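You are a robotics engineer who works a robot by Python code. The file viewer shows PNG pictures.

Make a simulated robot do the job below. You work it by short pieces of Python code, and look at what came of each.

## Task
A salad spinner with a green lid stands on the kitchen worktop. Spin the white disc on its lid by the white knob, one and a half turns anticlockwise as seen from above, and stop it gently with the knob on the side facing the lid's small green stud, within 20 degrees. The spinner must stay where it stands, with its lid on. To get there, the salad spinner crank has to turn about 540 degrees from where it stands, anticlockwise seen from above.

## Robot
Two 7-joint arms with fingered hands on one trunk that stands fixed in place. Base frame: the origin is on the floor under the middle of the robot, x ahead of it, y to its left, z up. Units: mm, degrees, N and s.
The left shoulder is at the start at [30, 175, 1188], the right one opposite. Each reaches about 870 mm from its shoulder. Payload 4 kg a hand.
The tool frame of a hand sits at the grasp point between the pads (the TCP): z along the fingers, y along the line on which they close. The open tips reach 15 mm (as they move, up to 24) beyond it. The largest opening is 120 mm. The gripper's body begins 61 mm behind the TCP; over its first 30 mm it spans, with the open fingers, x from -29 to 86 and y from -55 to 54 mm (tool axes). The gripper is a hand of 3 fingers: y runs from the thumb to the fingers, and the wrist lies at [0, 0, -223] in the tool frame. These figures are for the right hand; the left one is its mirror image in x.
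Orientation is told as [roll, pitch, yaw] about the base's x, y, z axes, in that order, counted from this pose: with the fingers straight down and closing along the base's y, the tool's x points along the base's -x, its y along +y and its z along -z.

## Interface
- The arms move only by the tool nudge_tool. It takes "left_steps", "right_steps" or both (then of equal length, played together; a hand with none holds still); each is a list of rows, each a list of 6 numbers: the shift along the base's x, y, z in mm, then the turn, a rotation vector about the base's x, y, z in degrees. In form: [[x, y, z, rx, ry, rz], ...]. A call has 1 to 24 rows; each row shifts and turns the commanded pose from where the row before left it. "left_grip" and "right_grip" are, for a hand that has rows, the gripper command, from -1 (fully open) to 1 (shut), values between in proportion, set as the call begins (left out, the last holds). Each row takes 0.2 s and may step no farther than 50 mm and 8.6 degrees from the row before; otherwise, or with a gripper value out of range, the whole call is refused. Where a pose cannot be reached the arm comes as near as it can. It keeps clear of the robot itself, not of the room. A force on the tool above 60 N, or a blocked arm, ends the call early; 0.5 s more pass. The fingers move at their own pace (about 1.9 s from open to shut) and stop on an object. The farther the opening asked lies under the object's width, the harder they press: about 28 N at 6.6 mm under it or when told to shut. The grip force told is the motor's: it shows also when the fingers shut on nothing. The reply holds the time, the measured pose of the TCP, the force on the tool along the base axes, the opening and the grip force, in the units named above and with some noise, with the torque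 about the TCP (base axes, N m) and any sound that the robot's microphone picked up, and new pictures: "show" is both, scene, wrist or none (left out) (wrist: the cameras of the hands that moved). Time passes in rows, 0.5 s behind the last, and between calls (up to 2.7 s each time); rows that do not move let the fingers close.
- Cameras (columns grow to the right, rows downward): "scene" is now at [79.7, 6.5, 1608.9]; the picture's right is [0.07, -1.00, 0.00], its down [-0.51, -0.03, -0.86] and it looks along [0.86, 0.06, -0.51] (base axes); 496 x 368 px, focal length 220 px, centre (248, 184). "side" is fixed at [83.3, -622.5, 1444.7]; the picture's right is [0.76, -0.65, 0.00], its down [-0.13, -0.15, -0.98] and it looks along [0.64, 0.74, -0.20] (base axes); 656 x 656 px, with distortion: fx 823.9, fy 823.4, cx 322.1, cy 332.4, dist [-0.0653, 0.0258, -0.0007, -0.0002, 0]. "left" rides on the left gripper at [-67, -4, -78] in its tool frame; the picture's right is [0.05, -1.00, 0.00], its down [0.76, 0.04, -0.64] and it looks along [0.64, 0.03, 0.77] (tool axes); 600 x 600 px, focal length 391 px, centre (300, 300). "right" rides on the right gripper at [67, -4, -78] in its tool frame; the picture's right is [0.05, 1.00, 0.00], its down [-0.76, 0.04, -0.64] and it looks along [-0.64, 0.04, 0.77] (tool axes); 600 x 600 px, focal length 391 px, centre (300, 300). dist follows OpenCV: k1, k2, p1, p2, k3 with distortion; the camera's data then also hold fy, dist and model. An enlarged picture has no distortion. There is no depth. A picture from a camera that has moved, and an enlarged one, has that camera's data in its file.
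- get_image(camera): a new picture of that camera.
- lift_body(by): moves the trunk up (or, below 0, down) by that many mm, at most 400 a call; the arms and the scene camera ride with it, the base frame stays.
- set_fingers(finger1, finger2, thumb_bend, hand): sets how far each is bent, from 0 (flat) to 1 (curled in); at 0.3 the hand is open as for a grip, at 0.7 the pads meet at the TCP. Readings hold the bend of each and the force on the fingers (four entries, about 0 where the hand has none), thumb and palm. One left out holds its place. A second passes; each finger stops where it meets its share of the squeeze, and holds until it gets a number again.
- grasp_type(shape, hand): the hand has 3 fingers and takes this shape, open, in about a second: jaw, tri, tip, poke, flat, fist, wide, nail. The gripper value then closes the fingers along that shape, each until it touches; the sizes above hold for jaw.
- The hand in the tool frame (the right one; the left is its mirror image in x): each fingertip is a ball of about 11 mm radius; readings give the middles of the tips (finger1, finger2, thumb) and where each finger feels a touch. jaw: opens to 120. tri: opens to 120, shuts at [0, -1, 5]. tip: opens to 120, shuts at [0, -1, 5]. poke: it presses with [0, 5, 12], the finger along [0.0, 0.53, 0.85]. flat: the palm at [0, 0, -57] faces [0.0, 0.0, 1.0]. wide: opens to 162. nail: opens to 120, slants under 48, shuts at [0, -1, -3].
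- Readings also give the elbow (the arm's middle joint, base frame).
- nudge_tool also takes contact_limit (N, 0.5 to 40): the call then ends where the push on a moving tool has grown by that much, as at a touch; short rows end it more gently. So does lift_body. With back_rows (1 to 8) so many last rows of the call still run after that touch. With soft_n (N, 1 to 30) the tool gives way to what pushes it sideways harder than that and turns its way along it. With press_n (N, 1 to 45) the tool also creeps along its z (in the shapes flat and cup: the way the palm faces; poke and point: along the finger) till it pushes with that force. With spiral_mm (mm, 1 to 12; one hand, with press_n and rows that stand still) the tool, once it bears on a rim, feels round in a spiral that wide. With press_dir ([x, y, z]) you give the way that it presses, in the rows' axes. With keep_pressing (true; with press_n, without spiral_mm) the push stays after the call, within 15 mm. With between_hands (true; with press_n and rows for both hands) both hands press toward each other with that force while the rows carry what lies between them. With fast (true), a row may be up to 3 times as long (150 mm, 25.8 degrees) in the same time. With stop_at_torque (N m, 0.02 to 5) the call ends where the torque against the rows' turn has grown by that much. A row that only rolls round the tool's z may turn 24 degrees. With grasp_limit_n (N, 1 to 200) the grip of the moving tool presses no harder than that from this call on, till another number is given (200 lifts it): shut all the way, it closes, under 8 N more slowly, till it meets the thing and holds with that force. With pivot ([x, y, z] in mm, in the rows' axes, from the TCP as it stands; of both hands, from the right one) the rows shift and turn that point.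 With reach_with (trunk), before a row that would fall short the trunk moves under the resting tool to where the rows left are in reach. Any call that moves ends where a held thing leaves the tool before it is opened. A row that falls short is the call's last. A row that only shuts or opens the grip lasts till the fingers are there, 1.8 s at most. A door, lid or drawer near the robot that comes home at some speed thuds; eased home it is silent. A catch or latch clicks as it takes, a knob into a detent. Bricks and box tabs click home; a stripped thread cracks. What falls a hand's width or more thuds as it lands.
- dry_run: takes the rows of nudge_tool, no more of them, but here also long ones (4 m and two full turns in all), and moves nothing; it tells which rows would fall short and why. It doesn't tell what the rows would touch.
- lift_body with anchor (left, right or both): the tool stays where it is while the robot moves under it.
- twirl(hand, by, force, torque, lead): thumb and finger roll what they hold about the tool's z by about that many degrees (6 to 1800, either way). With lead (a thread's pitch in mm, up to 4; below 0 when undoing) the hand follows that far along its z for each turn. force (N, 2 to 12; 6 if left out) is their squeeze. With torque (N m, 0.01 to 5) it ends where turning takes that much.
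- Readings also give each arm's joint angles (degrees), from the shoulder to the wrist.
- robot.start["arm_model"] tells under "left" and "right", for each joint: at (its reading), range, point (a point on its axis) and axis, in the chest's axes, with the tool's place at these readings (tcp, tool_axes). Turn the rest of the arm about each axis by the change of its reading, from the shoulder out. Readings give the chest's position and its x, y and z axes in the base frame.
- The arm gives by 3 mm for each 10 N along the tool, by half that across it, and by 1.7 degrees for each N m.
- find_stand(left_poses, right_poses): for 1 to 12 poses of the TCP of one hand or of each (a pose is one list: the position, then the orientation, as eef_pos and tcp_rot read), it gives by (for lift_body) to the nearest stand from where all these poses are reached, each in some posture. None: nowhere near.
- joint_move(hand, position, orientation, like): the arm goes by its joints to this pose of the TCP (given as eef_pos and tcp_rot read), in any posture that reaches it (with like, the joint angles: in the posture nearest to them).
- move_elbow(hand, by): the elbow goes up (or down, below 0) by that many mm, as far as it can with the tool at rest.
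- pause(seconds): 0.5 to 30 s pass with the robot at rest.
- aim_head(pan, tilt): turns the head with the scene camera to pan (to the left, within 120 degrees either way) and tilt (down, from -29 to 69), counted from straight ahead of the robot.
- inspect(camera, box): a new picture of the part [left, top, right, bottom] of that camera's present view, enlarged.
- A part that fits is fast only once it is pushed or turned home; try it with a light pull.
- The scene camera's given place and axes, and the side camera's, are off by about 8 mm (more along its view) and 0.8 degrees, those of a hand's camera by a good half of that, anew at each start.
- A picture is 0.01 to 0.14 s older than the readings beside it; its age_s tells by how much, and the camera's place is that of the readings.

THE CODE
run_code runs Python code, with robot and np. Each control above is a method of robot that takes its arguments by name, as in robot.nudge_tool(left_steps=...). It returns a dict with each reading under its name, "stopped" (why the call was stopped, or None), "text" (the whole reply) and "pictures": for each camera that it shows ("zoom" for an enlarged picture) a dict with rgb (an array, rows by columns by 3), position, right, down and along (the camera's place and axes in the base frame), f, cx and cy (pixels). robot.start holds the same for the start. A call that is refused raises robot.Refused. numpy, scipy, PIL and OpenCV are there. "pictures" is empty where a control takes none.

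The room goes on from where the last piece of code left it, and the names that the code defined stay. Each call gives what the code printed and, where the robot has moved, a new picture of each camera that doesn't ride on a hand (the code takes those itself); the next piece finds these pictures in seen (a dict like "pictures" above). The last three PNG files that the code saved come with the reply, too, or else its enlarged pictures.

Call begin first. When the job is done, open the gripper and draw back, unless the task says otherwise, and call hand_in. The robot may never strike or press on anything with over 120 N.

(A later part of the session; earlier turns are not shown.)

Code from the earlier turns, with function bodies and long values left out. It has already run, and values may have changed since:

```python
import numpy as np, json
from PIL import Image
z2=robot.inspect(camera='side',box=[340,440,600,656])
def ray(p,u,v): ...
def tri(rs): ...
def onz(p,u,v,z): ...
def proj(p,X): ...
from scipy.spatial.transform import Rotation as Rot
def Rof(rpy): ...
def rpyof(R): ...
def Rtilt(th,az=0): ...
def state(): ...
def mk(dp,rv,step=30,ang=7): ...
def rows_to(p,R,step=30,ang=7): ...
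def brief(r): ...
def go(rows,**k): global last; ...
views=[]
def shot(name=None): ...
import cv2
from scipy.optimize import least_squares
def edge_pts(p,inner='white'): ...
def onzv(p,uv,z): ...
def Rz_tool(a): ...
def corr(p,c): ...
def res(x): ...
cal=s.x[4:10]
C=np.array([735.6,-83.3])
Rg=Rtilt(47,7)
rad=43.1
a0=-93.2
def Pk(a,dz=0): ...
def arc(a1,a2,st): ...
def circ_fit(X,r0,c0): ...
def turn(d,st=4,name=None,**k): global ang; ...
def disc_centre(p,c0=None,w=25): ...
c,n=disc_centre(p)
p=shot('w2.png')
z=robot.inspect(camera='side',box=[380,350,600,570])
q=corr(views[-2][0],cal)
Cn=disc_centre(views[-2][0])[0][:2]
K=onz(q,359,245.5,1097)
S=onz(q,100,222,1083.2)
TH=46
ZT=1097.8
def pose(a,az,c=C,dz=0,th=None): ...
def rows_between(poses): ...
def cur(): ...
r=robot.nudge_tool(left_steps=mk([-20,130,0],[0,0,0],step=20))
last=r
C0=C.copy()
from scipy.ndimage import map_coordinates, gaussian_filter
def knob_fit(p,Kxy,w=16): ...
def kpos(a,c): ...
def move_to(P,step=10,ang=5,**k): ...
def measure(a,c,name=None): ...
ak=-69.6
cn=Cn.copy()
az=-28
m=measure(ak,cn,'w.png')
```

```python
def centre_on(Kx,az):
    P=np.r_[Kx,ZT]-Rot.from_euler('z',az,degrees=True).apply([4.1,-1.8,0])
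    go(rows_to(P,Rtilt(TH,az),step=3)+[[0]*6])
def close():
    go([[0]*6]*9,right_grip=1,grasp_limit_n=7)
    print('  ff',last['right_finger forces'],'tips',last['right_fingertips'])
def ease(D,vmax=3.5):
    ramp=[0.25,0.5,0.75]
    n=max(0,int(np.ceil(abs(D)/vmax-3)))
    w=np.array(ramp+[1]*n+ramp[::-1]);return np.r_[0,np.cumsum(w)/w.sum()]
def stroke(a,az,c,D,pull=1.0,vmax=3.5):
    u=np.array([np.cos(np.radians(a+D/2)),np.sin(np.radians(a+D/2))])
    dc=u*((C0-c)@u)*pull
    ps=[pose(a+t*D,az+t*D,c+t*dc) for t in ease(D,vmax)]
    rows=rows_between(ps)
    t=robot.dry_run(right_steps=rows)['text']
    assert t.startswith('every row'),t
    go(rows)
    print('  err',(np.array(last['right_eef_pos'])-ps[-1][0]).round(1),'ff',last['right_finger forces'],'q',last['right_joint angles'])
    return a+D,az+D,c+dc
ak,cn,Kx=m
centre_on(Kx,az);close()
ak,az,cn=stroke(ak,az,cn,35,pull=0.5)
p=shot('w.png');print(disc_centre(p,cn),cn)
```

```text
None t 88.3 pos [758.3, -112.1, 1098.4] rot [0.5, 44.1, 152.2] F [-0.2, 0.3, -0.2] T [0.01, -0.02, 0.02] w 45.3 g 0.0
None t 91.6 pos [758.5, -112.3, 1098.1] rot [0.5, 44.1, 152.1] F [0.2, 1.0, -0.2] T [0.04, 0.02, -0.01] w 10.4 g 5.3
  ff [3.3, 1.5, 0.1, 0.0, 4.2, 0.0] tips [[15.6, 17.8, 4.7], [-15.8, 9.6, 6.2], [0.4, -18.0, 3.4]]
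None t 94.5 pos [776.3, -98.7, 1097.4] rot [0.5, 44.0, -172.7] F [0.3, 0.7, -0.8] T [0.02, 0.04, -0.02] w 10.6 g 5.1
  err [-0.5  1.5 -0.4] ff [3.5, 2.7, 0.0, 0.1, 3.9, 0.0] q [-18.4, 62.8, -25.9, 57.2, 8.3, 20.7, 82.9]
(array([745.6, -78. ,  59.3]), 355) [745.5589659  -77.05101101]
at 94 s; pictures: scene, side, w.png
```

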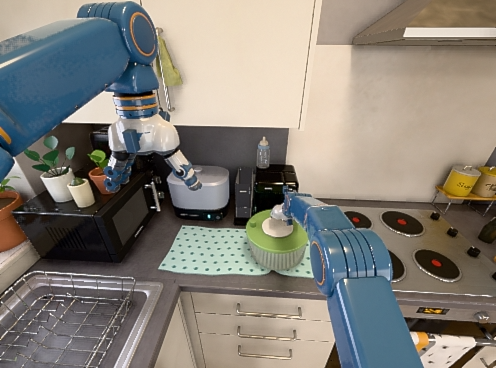

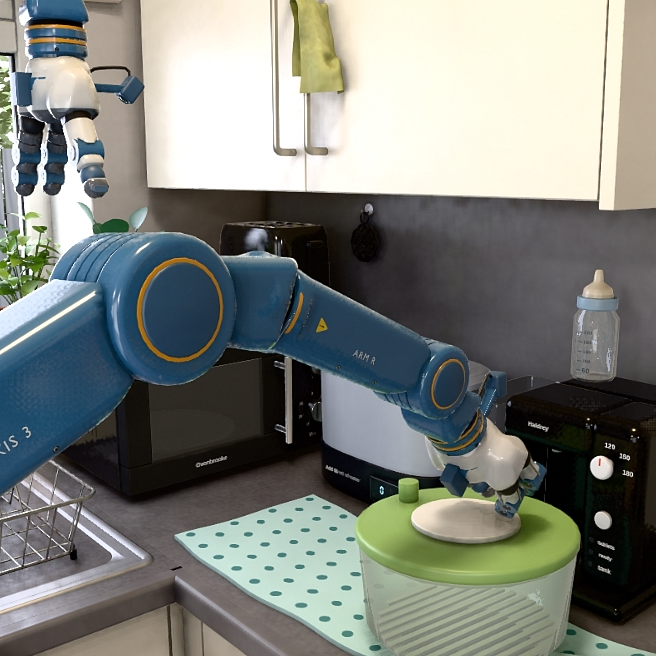

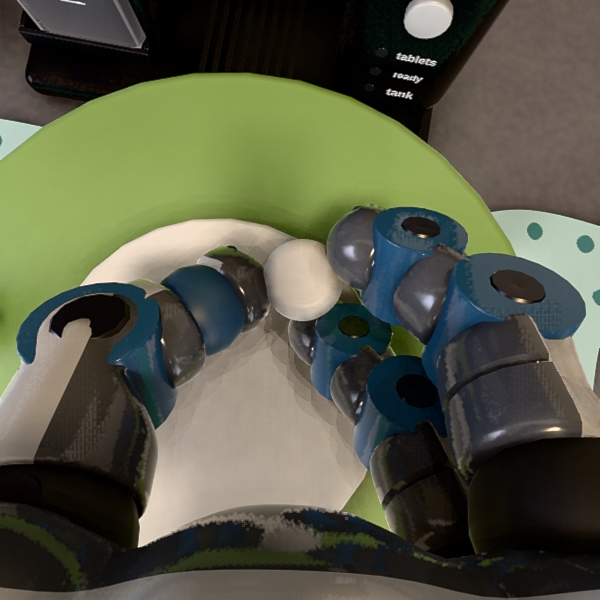

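```python
ak,az,cn=stroke(ak,az,cn,33,pull=1)
def release():
    go([[0]*6]*2)
    go([[0]*6]*5,right_grip=0.22)
def swing(Kx,az1,az2):
    n=int(np.ceil(abs(az2-az1)/5.5))
    ps=[(np.r_[Kx,ZT+1]-Rot.from_euler('z',z_,degrees=True).apply([4.1,-1.8,0]),Rtilt(TH,z_)) for z_ in np.linspace(az1,az2,n+1)]
    rows=rows_between([cur()]+ps[1:])+[[0]*6]
    t=robot.dry_run(right_steps=rows)['text']
    assert t.startswith('every row'),t
    go(rows)
release()
ak,cn,Kx=measure(ak,cn,'w1.png')
swing(Kx,az,-25);az=-25
ak,cn,Kx=measure(ak,cn,'w2.png')
```

```text
None t 97.4 pos [776.5, -76.2, 1096.8] rot [0.3, 43.8, -139.9] F [1.0, 0.0, -0.1] T [-0.02, 0.03, -0.01] w 10.5 g 4.6
  err [-0.7  0.9 -1. ] ff [3.8, 2.4, 0.1, 0.0, 3.8, 0.0] q [0.0, 67.9, 4.9, 38.2, 7.3, 41.4, 40.4]
None t 97.9 pos [776.4, -76.2, 1096.7] rot [0.3, 43.8, -139.9] F [0.7, -0.4, 0.8] T [-0.01, -0.01, 0.04] w 10.5 g 4.9
None t 100.3 pos [776.2, -76.0, 1097.3] rot [0.4, 44.0, -139.9] F [-0.2, 0.3, 0.0] T [-0.04, 0.02, -0.03] w 46.7 g 0.1
  centre [739.9 -77.2  58.9] 407 off [4.3 6.1] knob [784.7 -74.1] [ 11.6 309.2 272.8  39.5] r 44.9 angle 4.0 turned 97.2
None t 103.1 pos [782.2, -70.9, 1098.6] rot [-0.4, 44.1, 154.3] F [-0.2, 0.4, 0.2] T [-0.01, 0.02, 0.05] w 46.7 g 0.2
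  centre [741.7 -77.7  58.6] 511 off [6.1 5.6] knob [786. -74.] [ 11.9 293.3 288.7  38.2] r 44.4 angle 4.8 turned 98.0
at 103 s; pictures: scene, side, w1.png, w2.png
```

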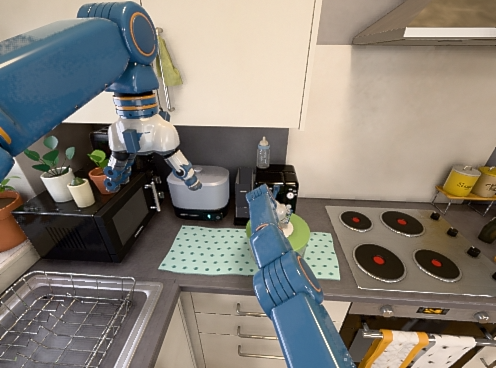

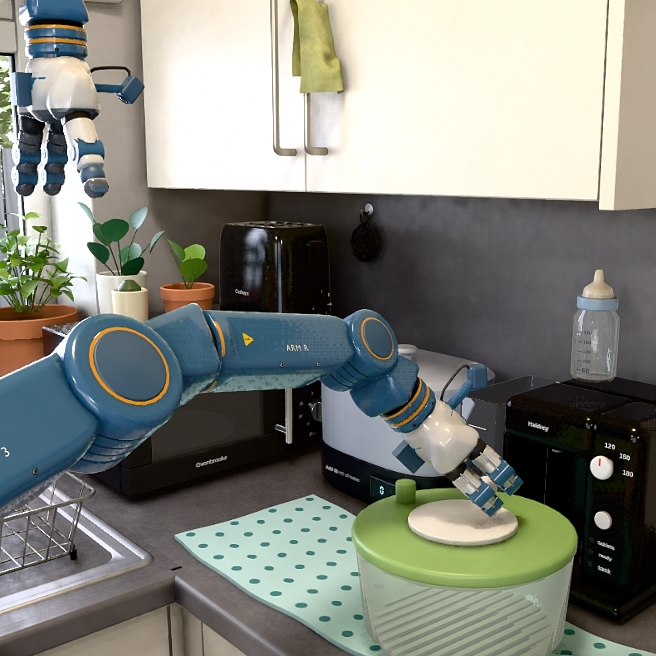

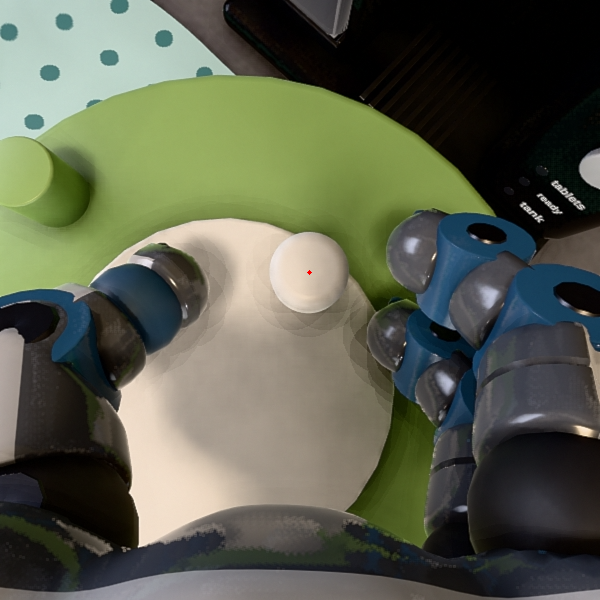

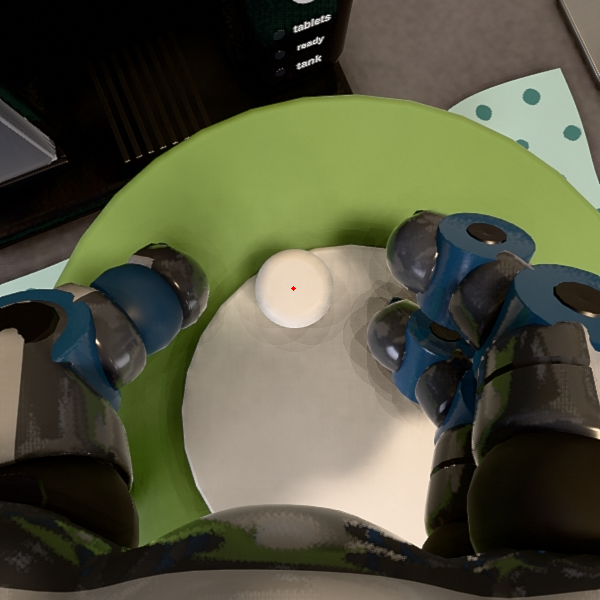

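```python
def disc_centre(p,c0=None,w=25):
    c0=C if c0 is None else np.array(c0)
    q=corr(p,cal);im=p['rgb'].astype(float)
    R,G,B=im[...,0],im[...,1],im[...,2]
    white=((R>G*1.0)&(R>90)&(B>0.7*R)).astype(np.uint8)
    green=((G>R*1.05)&(G>B*1.45)&(G>35)).astype(np.uint8)
    white=cv2.morphologyEx(white,cv2.MORPH_OPEN,np.ones((5,5)))
    edge=(white>0)&(cv2.erode(white,np.ones((3,3)))==0)&(cv2.dilate(green,np.ones((7,7)))>0)
    uv=np.argwhere(edge)[:,::-1]+0.5
    X=onzv(q,uv,1065.7)[:,:2]
    g=np.arange(-w,w+1,1.5);G2=np.array([[c0[0]+a,c0[1]+b] for a in g for b in g])
    sc=(abs(np.linalg.norm(X[None]-G2[:,None],axis=2)-59.2)<1.5).sum(1)
    c=G2[sc.argmax()]
    X=X[abs(np.linalg.norm(X-c,axis=1)-59.2)<3]
    q=least_squares(lambda x:np.linalg.norm(X-x[:2],axis=1)-59.2,c,loss='cauchy',f_scale=0.5)
    return q.x.round(1),len(X)
def swing(Kx,az1,az2):
    n=int(np.ceil(abs(az2-az1)/5.5))
    def P(z_,dz): return (np.r_[Kx,ZT+dz]-Rot.from_euler('z',z_,degrees=True).apply([4.1,-1.8,0]),Rtilt(TH,z_))
    ps=[P(z_,6) for z_ in np.linspace(az1,az2,n+1)]+[P(az2,3),P(az2,0)]
    rows=rows_between([cur()]+ps)+[[0]*6]
    t=robot.dry_run(right_steps=rows)['text']
    assert t.startswith('every row'),t
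    go(rows)
def release():
    go([[0]*6]*5,right_grip=0.28)
def cycle(D,az_next,n1='w1.png',n2='w2.png'):
    global ak,az,cn,Kx
    cn=Kx-kpos(ak,[0,0])
    centre_on(Kx,az);close()
    ak,az,cn=stroke(ak,az,cn,D,pull=1,vmax=3.8)
    release()
    ak,cn,Kx=measure(ak,cn,n1)
    if az_next is not None:
        swing(Kx,az,az_next);az=az_next
        ak,cn,Kx=measure(ak,cn,n2)
cycle(72,-32)
```

```text
None t 103.9 pos [783.0, -69.8, 1098.9] rot [0.5, 44.0, 155.7] F [-0.5, -0.5, 0.1] T [0.04, 0.02, -0.02] w 46.7 g 0.1
None t 107.0 pos [783.5, -70.0, 1098.6] rot [0.6, 44.0, 155.7] F [0.8, 0.7, -0.1] T [-0.05, -0.01, -0.01] w 8.4 g 6.3
  ff [3.2, 5.1, 0.0, 0.1, 5.5, 0.0] tips [[16.2, 12.6, 3.9], [-17.2, 14.7, 7.5], [-0.2, -17.6, 2.1]]
None t 111.8 pos [742.0, -43.7, 1098.9] rot [0.6, 43.9, -132.2] F [-0.6, 0.7, 0.4] T [0.01, -0.03, -0.01] w 8.6 g 6.9
  err [ 0.3 -0.2  1.1] ff [4.6, 7.6, 0.1, 0.0, 6.4, 0.1] q [1.7, 62.0, 11.5, 51.9, 4.4, 37.3, 35.4]
None t 114.1 pos [742.4, -43.8, 1098.6] rot [0.4, 44.0, -132.2] F [-0.3, -0.3, 0.2] T [-0.05, 0.01, 0.03] w 42.3 g 0.0
  centre [730.6 -85.5] 504 off [-5.  -2.2] knob [744.8 -43.4] [ 11.5 301.5 290.8  39.4] r 44.4 angle 71.4 turned 164.6
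None t 118.0 pos [740.8, -39.6, 1097.5] rot [-0.1, 43.9, 147.8] F [0.5, 1.4, -0.8] T [0.06, 0.0, -0.01] w 42.3 g 0.1
  centre [731.9 -85.4] 1003 off [-3.7 -2.1] knob [745.8 -42. ] [ 11.4 292.2 283.6  38.2] r 45.5 angle 72.2 turned 165.4
at 118 s; pictures: scene, side, w1.png, w2.png
```

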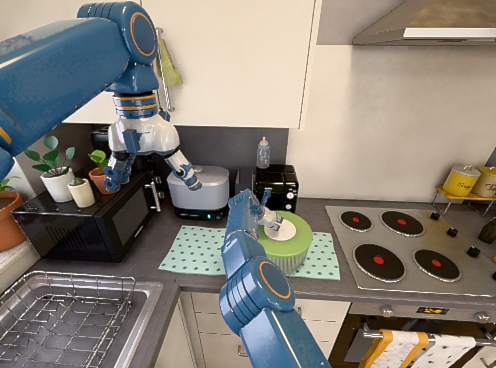

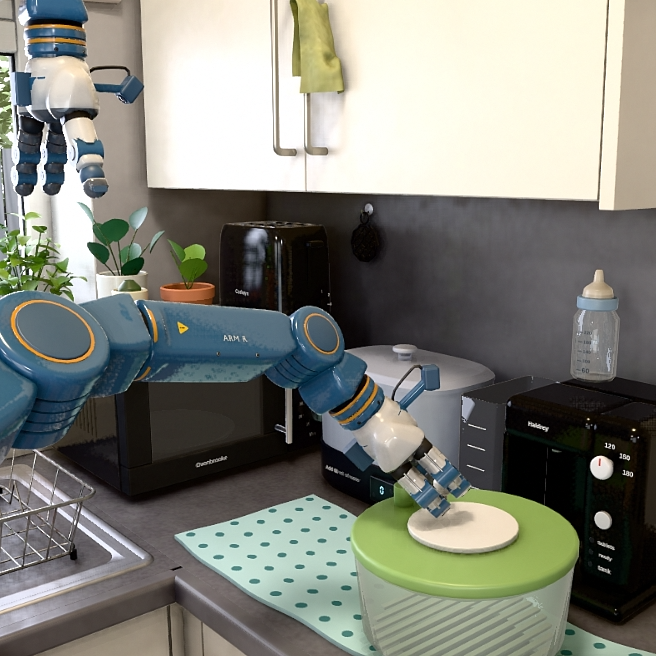

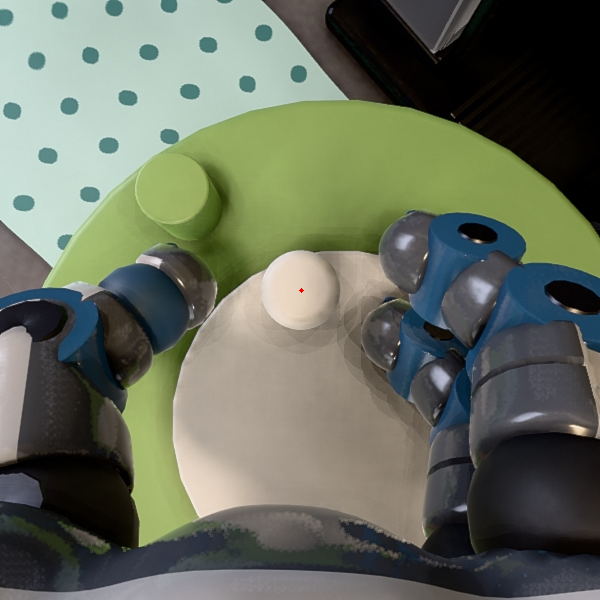

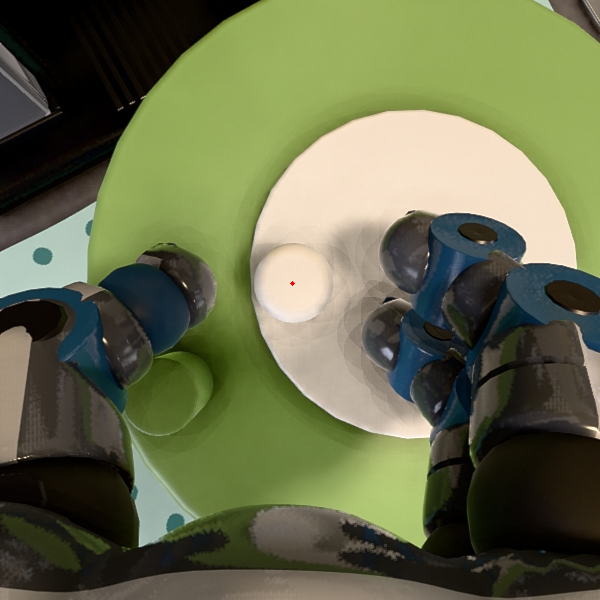

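```python
z=robot.inspect(camera='side',box=[340,440,600,656])
A=z2['pictures']['zoom']['rgb'];B=z['pictures']['zoom']['rgb']
Image.fromarray(np.hstack([A,B,(A//2+B//2)])).save('cmp.png')
z=robot.inspect(camera='scene',box=[235,195,325,285])
Image.fromarray(z['pictures']['zoom']['rgb']).save('sc.png')
```

```text
at 118 s; pictures: cmp.png, sc.png
```

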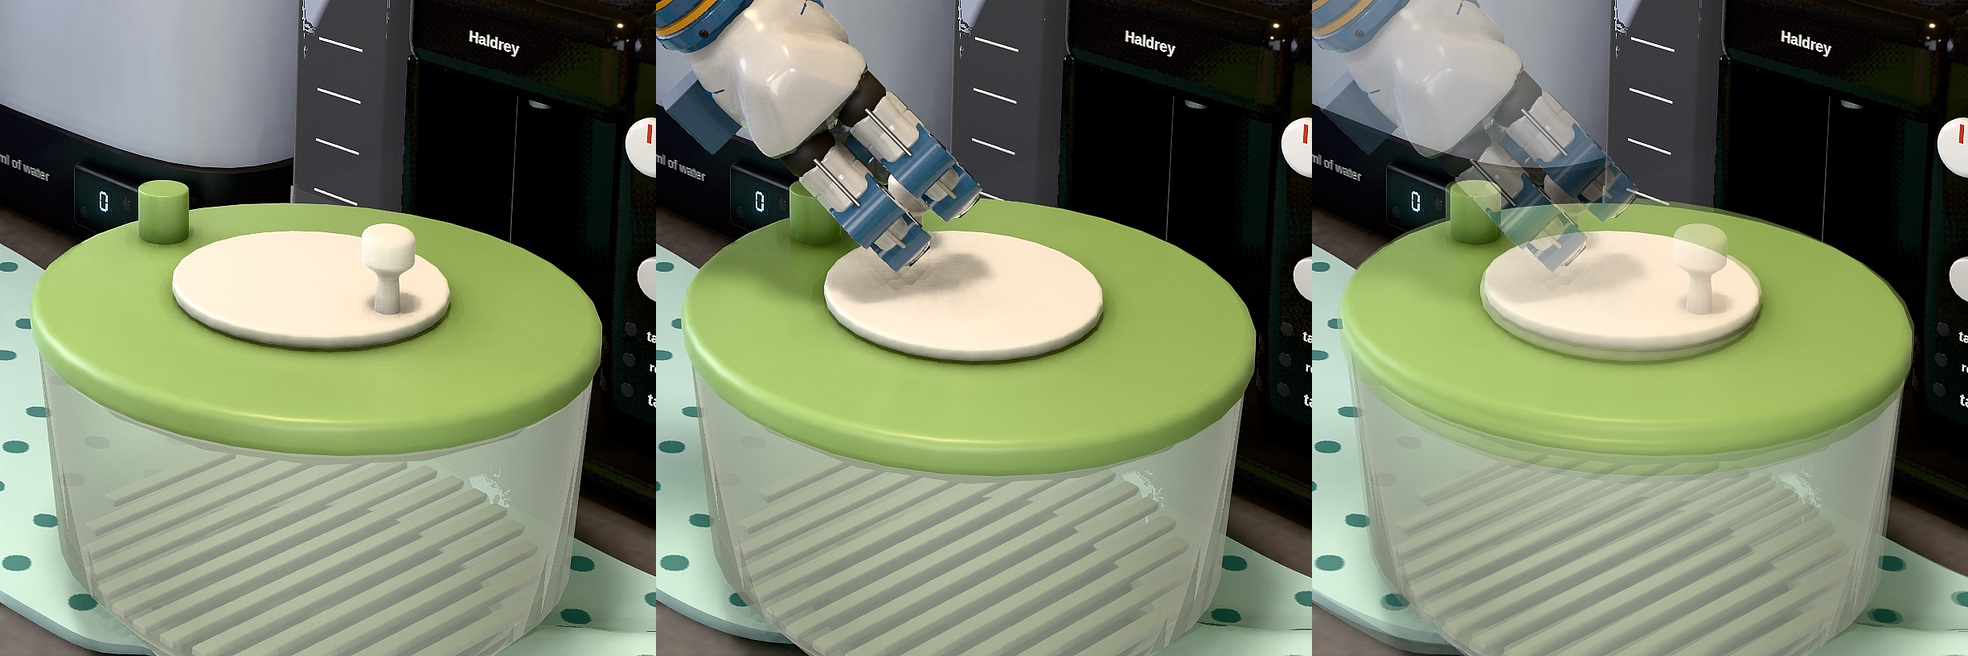

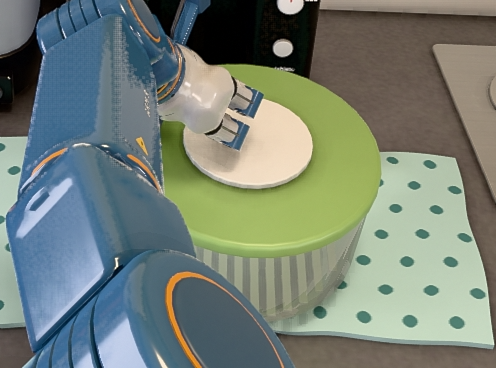

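```python
def sidecmp():
    z=robot.inspect(camera='side',box=[340,440,600,656])
    A=z2['pictures']['zoom']['rgb'];B=z['pictures']['zoom']['rgb']
    Image.fromarray(np.hstack([B,(A//2+B//2)])).save('cmp.png')
cycle(78,-32)
sidecmp()
```

```text
None t 118.6 pos [742.5, -37.5, 1098.7] rot [0.1, 43.8, 147.9] F [0.3, -0.3, -0.7] T [-0.02, -0.02, -0.02] w 42.3 g 0.1
None t 121.5 pos [742.3, -37.1, 1098.7] rot [0.0, 43.8, 147.9] F [0.8, 0.8, -0.4] T [-0.02, -0.05, -0.01] w 10.2 g 7.1
  ff [3.9, 4.6, 0.1, 0.1, 6.9, 0.0] tips [[16.1, 14.2, 4.3], [-16.3, 15.5, 4.5], [0.7, -17.2, 2.6]]
None t 126.6 pos [690.3, -64.1, 1098.5] rot [0.2, 44.2, -133.9] F [0.1, 1.4, 0.1] T [-0.03, -0.04, 0.04] w 9.1 g 7.5
  err [-1.3  0.5  0.7] ff [2.5, 3.4, 0.0, 0.0, 6.0, 0.1] q [10.1, 51.9, 20.5, 73.8, -5.3, 26.3, 41.2]
None t 128.8 pos [691.6, -64.7, 1097.7] rot [0.2, 44.3, -134.1] F [-0.4, 0.5, 0.4] T [0.01, -0.03, 0.02] w 43.4 g 0.0
  centre [734.8 -86.2] 993 off [-0.8 -2.9] knob [696.5 -62.8] [ 10.6 302.2 288.   39.7] r 44.9 angle 148.6 turned 241.8
None t 132.8 pos [694.7, -58.9, 1097.9] rot [-0.5, 43.9, 147.7] F [-0.3, -0.2, 0.1] T [-0.01, 0.02, -0.01] w 43.5 g 0.2
  centre [734.5 -86.2] 1014 off [-1.1 -2.9] knob [695.1 -62.8] [ 10.6 300.9 288.9  39.4] r 45.8 angle 149.2 turned 242.4
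at 133 s; pictures: scene, side, w1.png, w2.png, cmp.png
```

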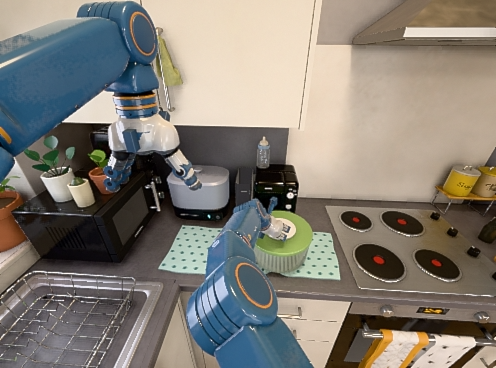

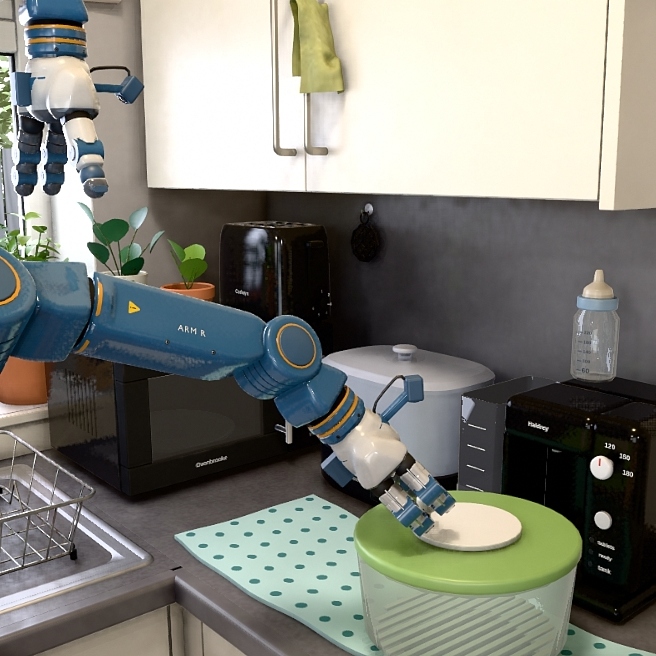

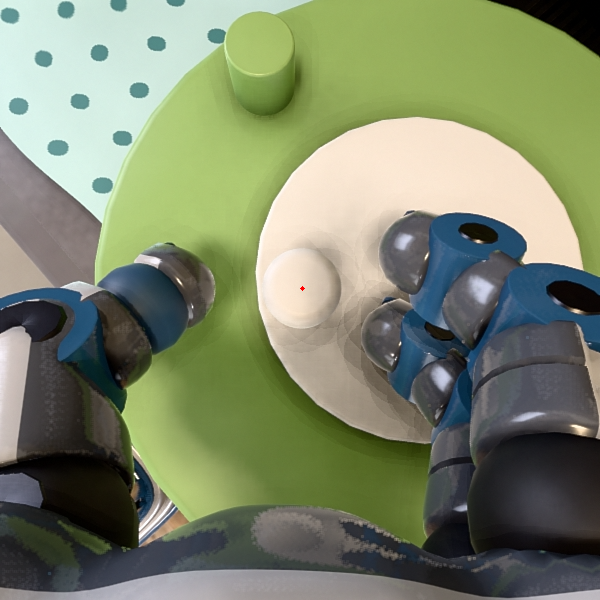

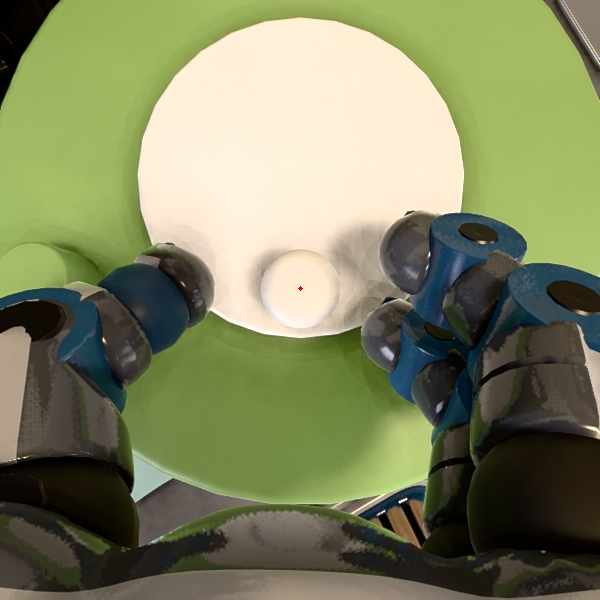

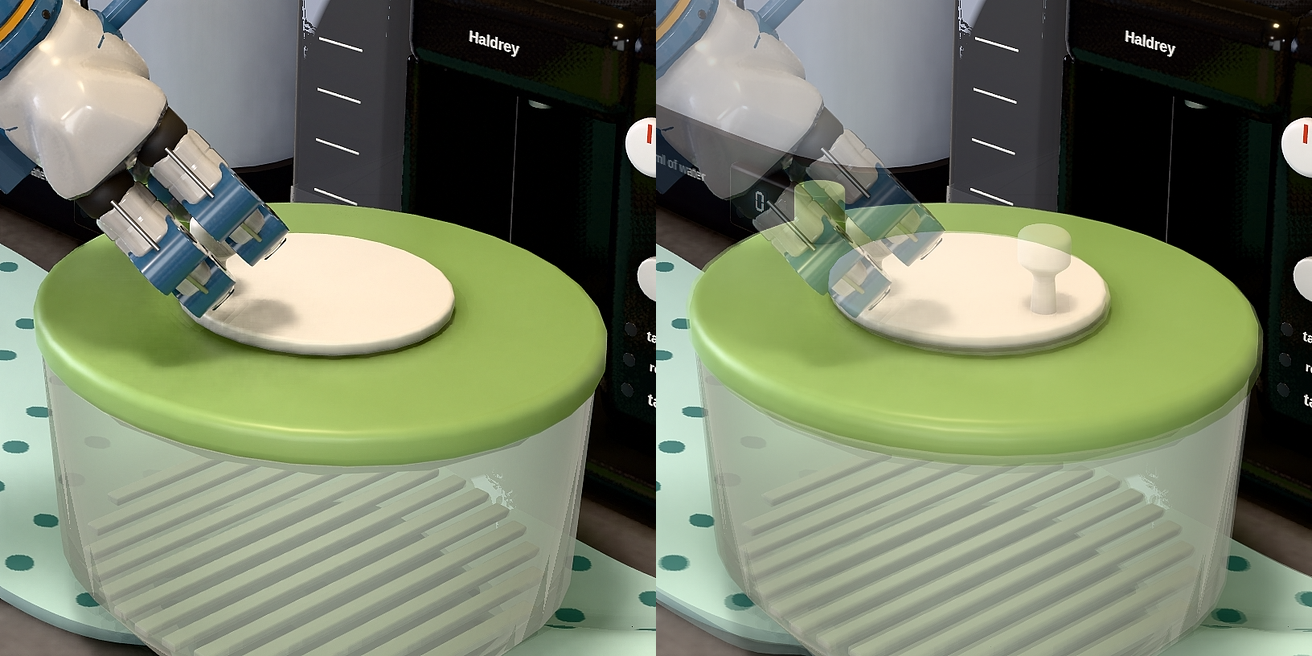

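```python
rad=44.4
cycle(78,-32)
if np.linalg.norm(cn-C0)<10: cycle(78,-30,n1='w2.png',n2='w3.png')
sidecmp()
```

```text
None t 133.5 pos [691.4, -59.1, 1097.9] rot [0.1, 44.1, 148.1] F [0.0, -0.5, 0.7] T [-0.02, 0.06, 0.0] w 43.5 g 0.0
None t 136.9 pos [691.6, -59.0, 1097.7] rot [0.2, 44.1, 148.2] F [-0.5, -0.1, 0.8] T [0.01, -0.01, -0.03] w 9.7 g 7.1
  ff [4.9, 2.9, 0.0, 0.0, 6.0, 0.1] tips [[15.6, 16.7, 5.0], [-16.1, 15.1, 3.8], [-0.3, -15.9, 2.9]]
None t 141.9 pos [699.8, -120.8, 1097.9] rot [0.7, 44.3, -133.6] F [-0.5, -0.6, 2.3] T [0.04, -0.03, 0.0] w 9.3 g 6.6
  err [-1.8 -1.4  0.1] ff [6.0, 5.0, 0.0, 0.1, 6.4, 0.1] q [17.8, 52.8, 26.1, 69.8, -8.5, 31.6, 37.8]
None t 144.1 pos [701.6, -119.6, 1097.3] rot [0.2, 44.0, -133.9] F [-0.2, 0.1, 0.0] T [0.03, -0.03, -0.02] w 43.4 g 0.0
  centre [734.8 -87.1] 963 off [-0.8 -3.8] knob [ 707.3 -120.5] [ 10.5 307.9 288.2  40.4] r 43.3 angle 230.5 turned 323.7
None t 148.1 pos [704.4, -117.6, 1098.9] rot [0.3, 43.8, 148.5] F [1.0, 0.0, 0.6] T [0.03, 0.0, 0.0] w 43.1 g 0.1
  centre [735.4 -86. ] 1070 off [-0.2 -2.7] knob [ 707.1 -119.2] [ 11.6 292.7 292.1  38. ] r 43.6 angle 229.6 turned 322.8
None t 148.5 pos [704.7, -114.7, 1096.9] rot [0.1, 44.3, 147.7] F [-0.4, -0.6, 0.4] T [-0.01, 0.02, 0.0] w 43.1 g 0.0
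None t 151.7 pos [704.6, -115.8, 1097.5] rot [0.0, 44.3, 147.6] F [1.3, 0.8, -0.2] T [0.04, -0.04, -0.04] w 11.1 g 6.2
  ff [4.1, 1.8, 0.1, 0.1, 6.0, 0.0] tips [[15.8, 16.1, 5.1], [-15.6, 14.6, 3.9], [0.2, -16.4, 3.1]]
None t 156.8 pos [758.9, -119.7, 1097.0] rot [-0.3, 44.1, -134.8] F [0.1, 0.0, 0.5] T [0.03, 0.05, -0.01] w 11.0 g 6.4
  err [-0.   0.5 -0.8] ff [5.9, 4.4, 0.0, 0.0, 6.8, 0.0] q [10.3, 65.4, 20.6, 41.9, -3.9, 45.5, 34.9]
None t 159.0 pos [758.7, -119.7, 1097.3] rot [-0.3, 44.1, -134.7] F [-0.1, 0.2, -0.5] T [0.03, -0.01, 0.03] w 43.6 g 0.1
  centre [733.6 -86.6] 950 off [-2.  -3.3] knob [ 762.7 -118.9] [ 11.9 304.  287.8  38.9] r 43.5 angle 312.0 turned 405.2
None t 163.0 pos [760.1, -115.1, 1098.2] rot [0.4, 44.2, 150.6] F [0.5, -0.2, 0.3] T [0.04, 0.0, -0.02] w 43.7 g 0.0
  centre [734.7 -86.8] 299 off [-0.9 -3.5] knob [ 763.3 -120.2] [ 11.7 296.5 286.   38.3] r 44.0 angle 310.6 turned 403.8
at 163 s; pictures: scene, side, w2.png, w3.png, cmp.png
```

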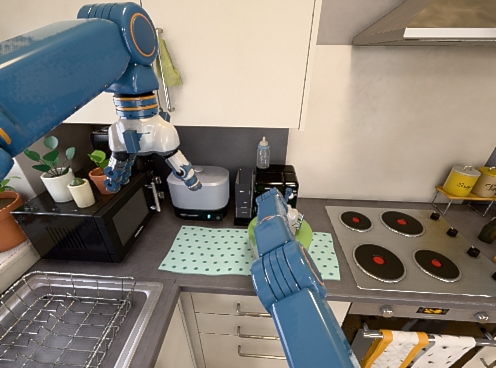

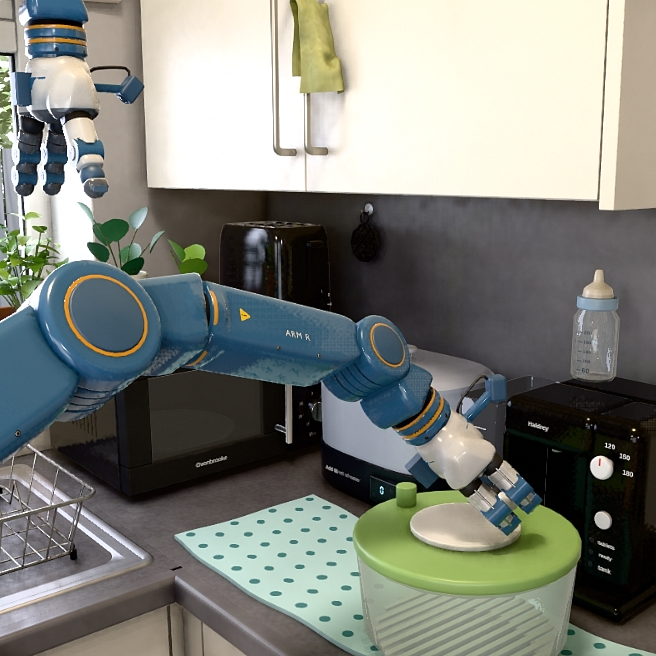

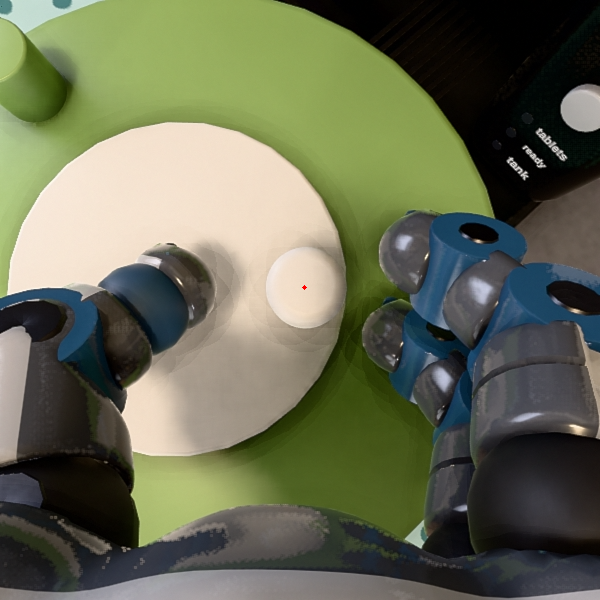

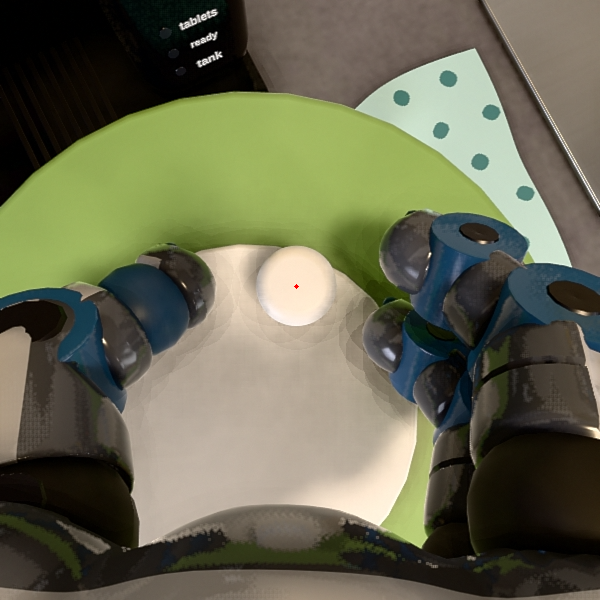

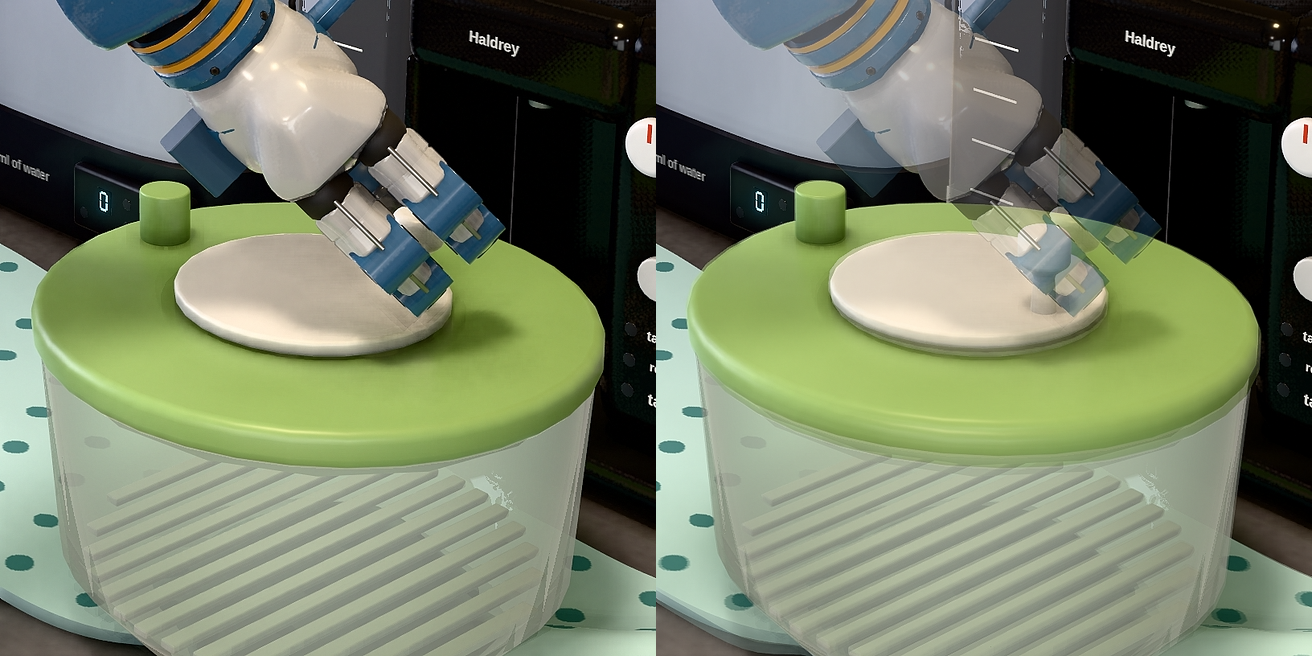

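```python
cycle(70,-25)
D=a0+540-ak;print('last stroke',D)
assert 50<D<76 and np.linalg.norm(cn-C0)<10
cn=Kx-kpos(ak,[0,0])
centre_on(Kx,az);close()
ak,az,cn=stroke(ak,az,cn,D,pull=1,vmax=3.0)
go([[0]*6]*3)
release()
ak,cn,Kx=measure(ak,cn,'w3.png')
sidecmp()
```

```text
None t 163.8 pos [758.8, -116.0, 1096.6] rot [-0.2, 43.9, 149.6] F [0.7, 0.1, -0.7] T [0.0, 0.0, 0.02] w 43.7 g 0.0
None t 167.0 pos [758.8, -116.0, 1096.6] rot [-0.2, 43.9, 149.6] F [-0.3, 0.3, 0.1] T [0.01, 0.02, -0.02] w 9.7 g 6.4
  ff [4.0, 2.1, 0.1, 0.1, 6.2, 0.1] tips [[15.8, 15.8, 5.4], [-17.0, 16.7, 4.2], [-0.4, -16.6, 3.2]]
None t 171.8 pos [770.9, -72.3, 1097.3] rot [-0.5, 43.8, -140.5] F [0.3, -0.1, 0.6] T [0.03, 0.02, -0.02] w 10.3 g 7.1
  err [-1.1 -0.1 -0.5] ff [5.4, 3.6, 0.0, 0.1, 6.3, 0.0] q [2.7, 67.2, 13.0, 40.7, -2.4, 40.2, 44.6]
None t 173.9 pos [770.9, -72.4, 1097.7] rot [-0.5, 43.8, -140.5] F [0.0, -0.4, -0.2] T [0.02, 0.0, -0.01] w 43.3 g 0.0
  centre [734.1 -85.6] 373 off [-1.5 -2.3] knob [777.4 -72.2] [ 11.7 304.7 285.1  39.6] r 45.4 angle 377.2 turned 470.4
None t 177.2 pos [775.2, -69.3, 1097.2] rot [0.1, 44.2, 154.9] F [-0.3, 0.2, 1.0] T [0.03, -0.01, -0.03] w 43.4 g 0.0
  centre [735.8 -86.5] 521 off [ 0.2 -3.2] knob [778.3 -71.7] [ 11.5 298.1 290.7  38.4] r 45.0 angle 379.2 turned 472.4
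last stroke 67.61646356769808
None t 177.9 pos [776.5, -67.2, 1098.2] rot [0.4, 43.7, 155.3] F [-0.6, -0.8, -0.2] T [0.01, 0.0, -0.01] w 43.4 g 0.0
None t 181.2 pos [776.5, -67.5, 1098.5] rot [0.5, 43.8, 155.4] F [0.3, -0.1, 1.0] T [-0.04, 0.01, 0.01] w 8.1 g 5.0
  ff [3.4, 5.2, 0.0, 0.0, 5.7, 0.0] tips [[16.6, 13.0, 4.5], [-16.2, 16.1, 5.9], [-0.5, -16.7, 2.7]]
Traceback (most recent call last):
  File "code25", line 7, in <module>
    ak,az,cn=stroke(ak,az,cn,D,pull=1,vmax=3.0)
             ~~~~~~^^^^^^^^^^^^^^^^^^^^^^^^^^^^
  File "code19", line 17, in stroke
    t=robot.dry_run(right_steps=rows)['text']
      ~~~~~~~~~~~~~^^^^^^^^^^^^^^^^^^
Refused: the rows must be a list of 1 to 24 entries
at 181 s; pictures: scene, side, w1.png, w2.png
```

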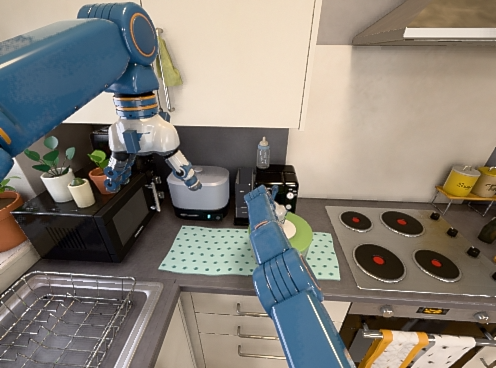

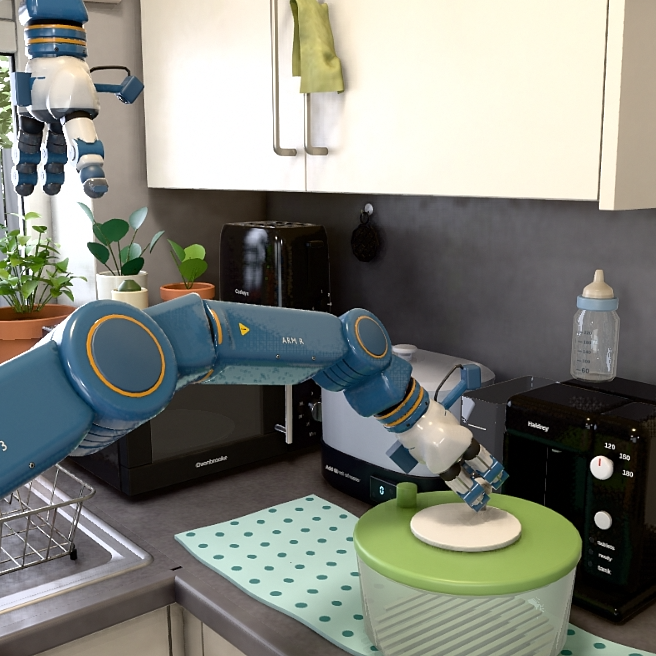

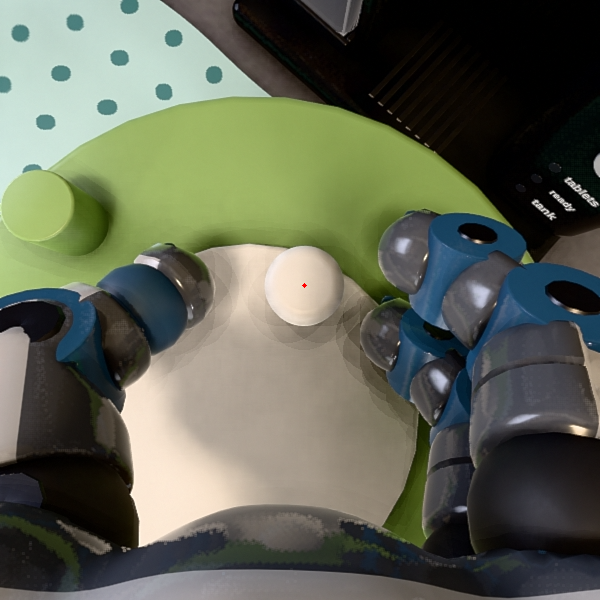

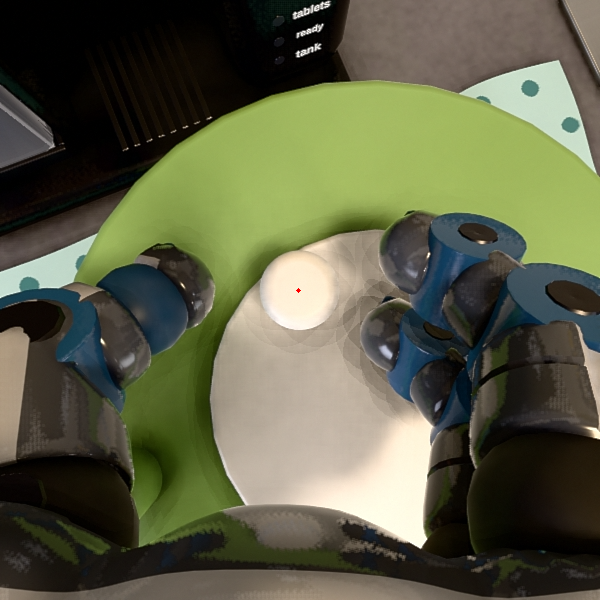

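```python
ak,az,cn=stroke(ak,az,cn,D+1.5,pull=0.5,vmax=3.4)
go([[0]*6]*3)
release()
ak,cn,Kx=measure(ak,cn,'w1.png')
go(mk([0,0,55],[0,0,0],step=7),contact_limit=3)
go(rows_to([720,-75,1185],Rtilt(46,7),step=12,ang=5)+[[0]*6]*2,right_grip=-1)
p=shot('w2.png')
sidecmp()
```

```text
None t 186.3 pos [734.4, -42.8, 1097.8] rot [0.4, 43.9, -135.5] F [0.3, -0.6, 0.1] T [0.0, 0.01, 0.0] w 8.0 g 7.3
  err [ 0.3 -0.1  0. ] ff [4.5, 7.9, 0.0, 0.0, 6.5, 0.0] q [4.9, 60.0, 19.0, 58.3, -8.9, 32.3, 46.6]
None t 186.9 pos [734.4, -42.8, 1097.7] rot [0.4, 43.9, -135.6] F [-0.4, -0.2, -0.5] T [0.03, -0.07, -0.03] w 8.0 g 7.4
None t 189.3 pos [734.7, -42.7, 1097.5] rot [0.4, 43.9, -135.6] F [0.3, -0.2, 0.7] T [0.02, 0.02, -0.02] w 41.7 g 0.2
  centre [732.7 -86.6] 477 off [-2.9 -3.3] knob [737.7 -41.3] [ 11.6 304.7 287.8  39.4] r 45.5 angle 443.7 turned 536.9
None t 191.9 pos [734.1, -42.4, 1154.6] rot [0.3, 43.9, -135.6] F [-1.0, 0.0, -0.1] T [0.01, 0.03, -0.03] w 41.8 g 0.0
None t 194.3 pos [719.3, -73.1, 1184.0] rot [-0.2, 44.0, -173.2] F [-0.1, -0.3, -0.9] T [0.02, -0.01, -0.03] w 119.4 g 0.0
at 194 s; pictures: scene, side, w1.png, w2.png, cmp.png
```

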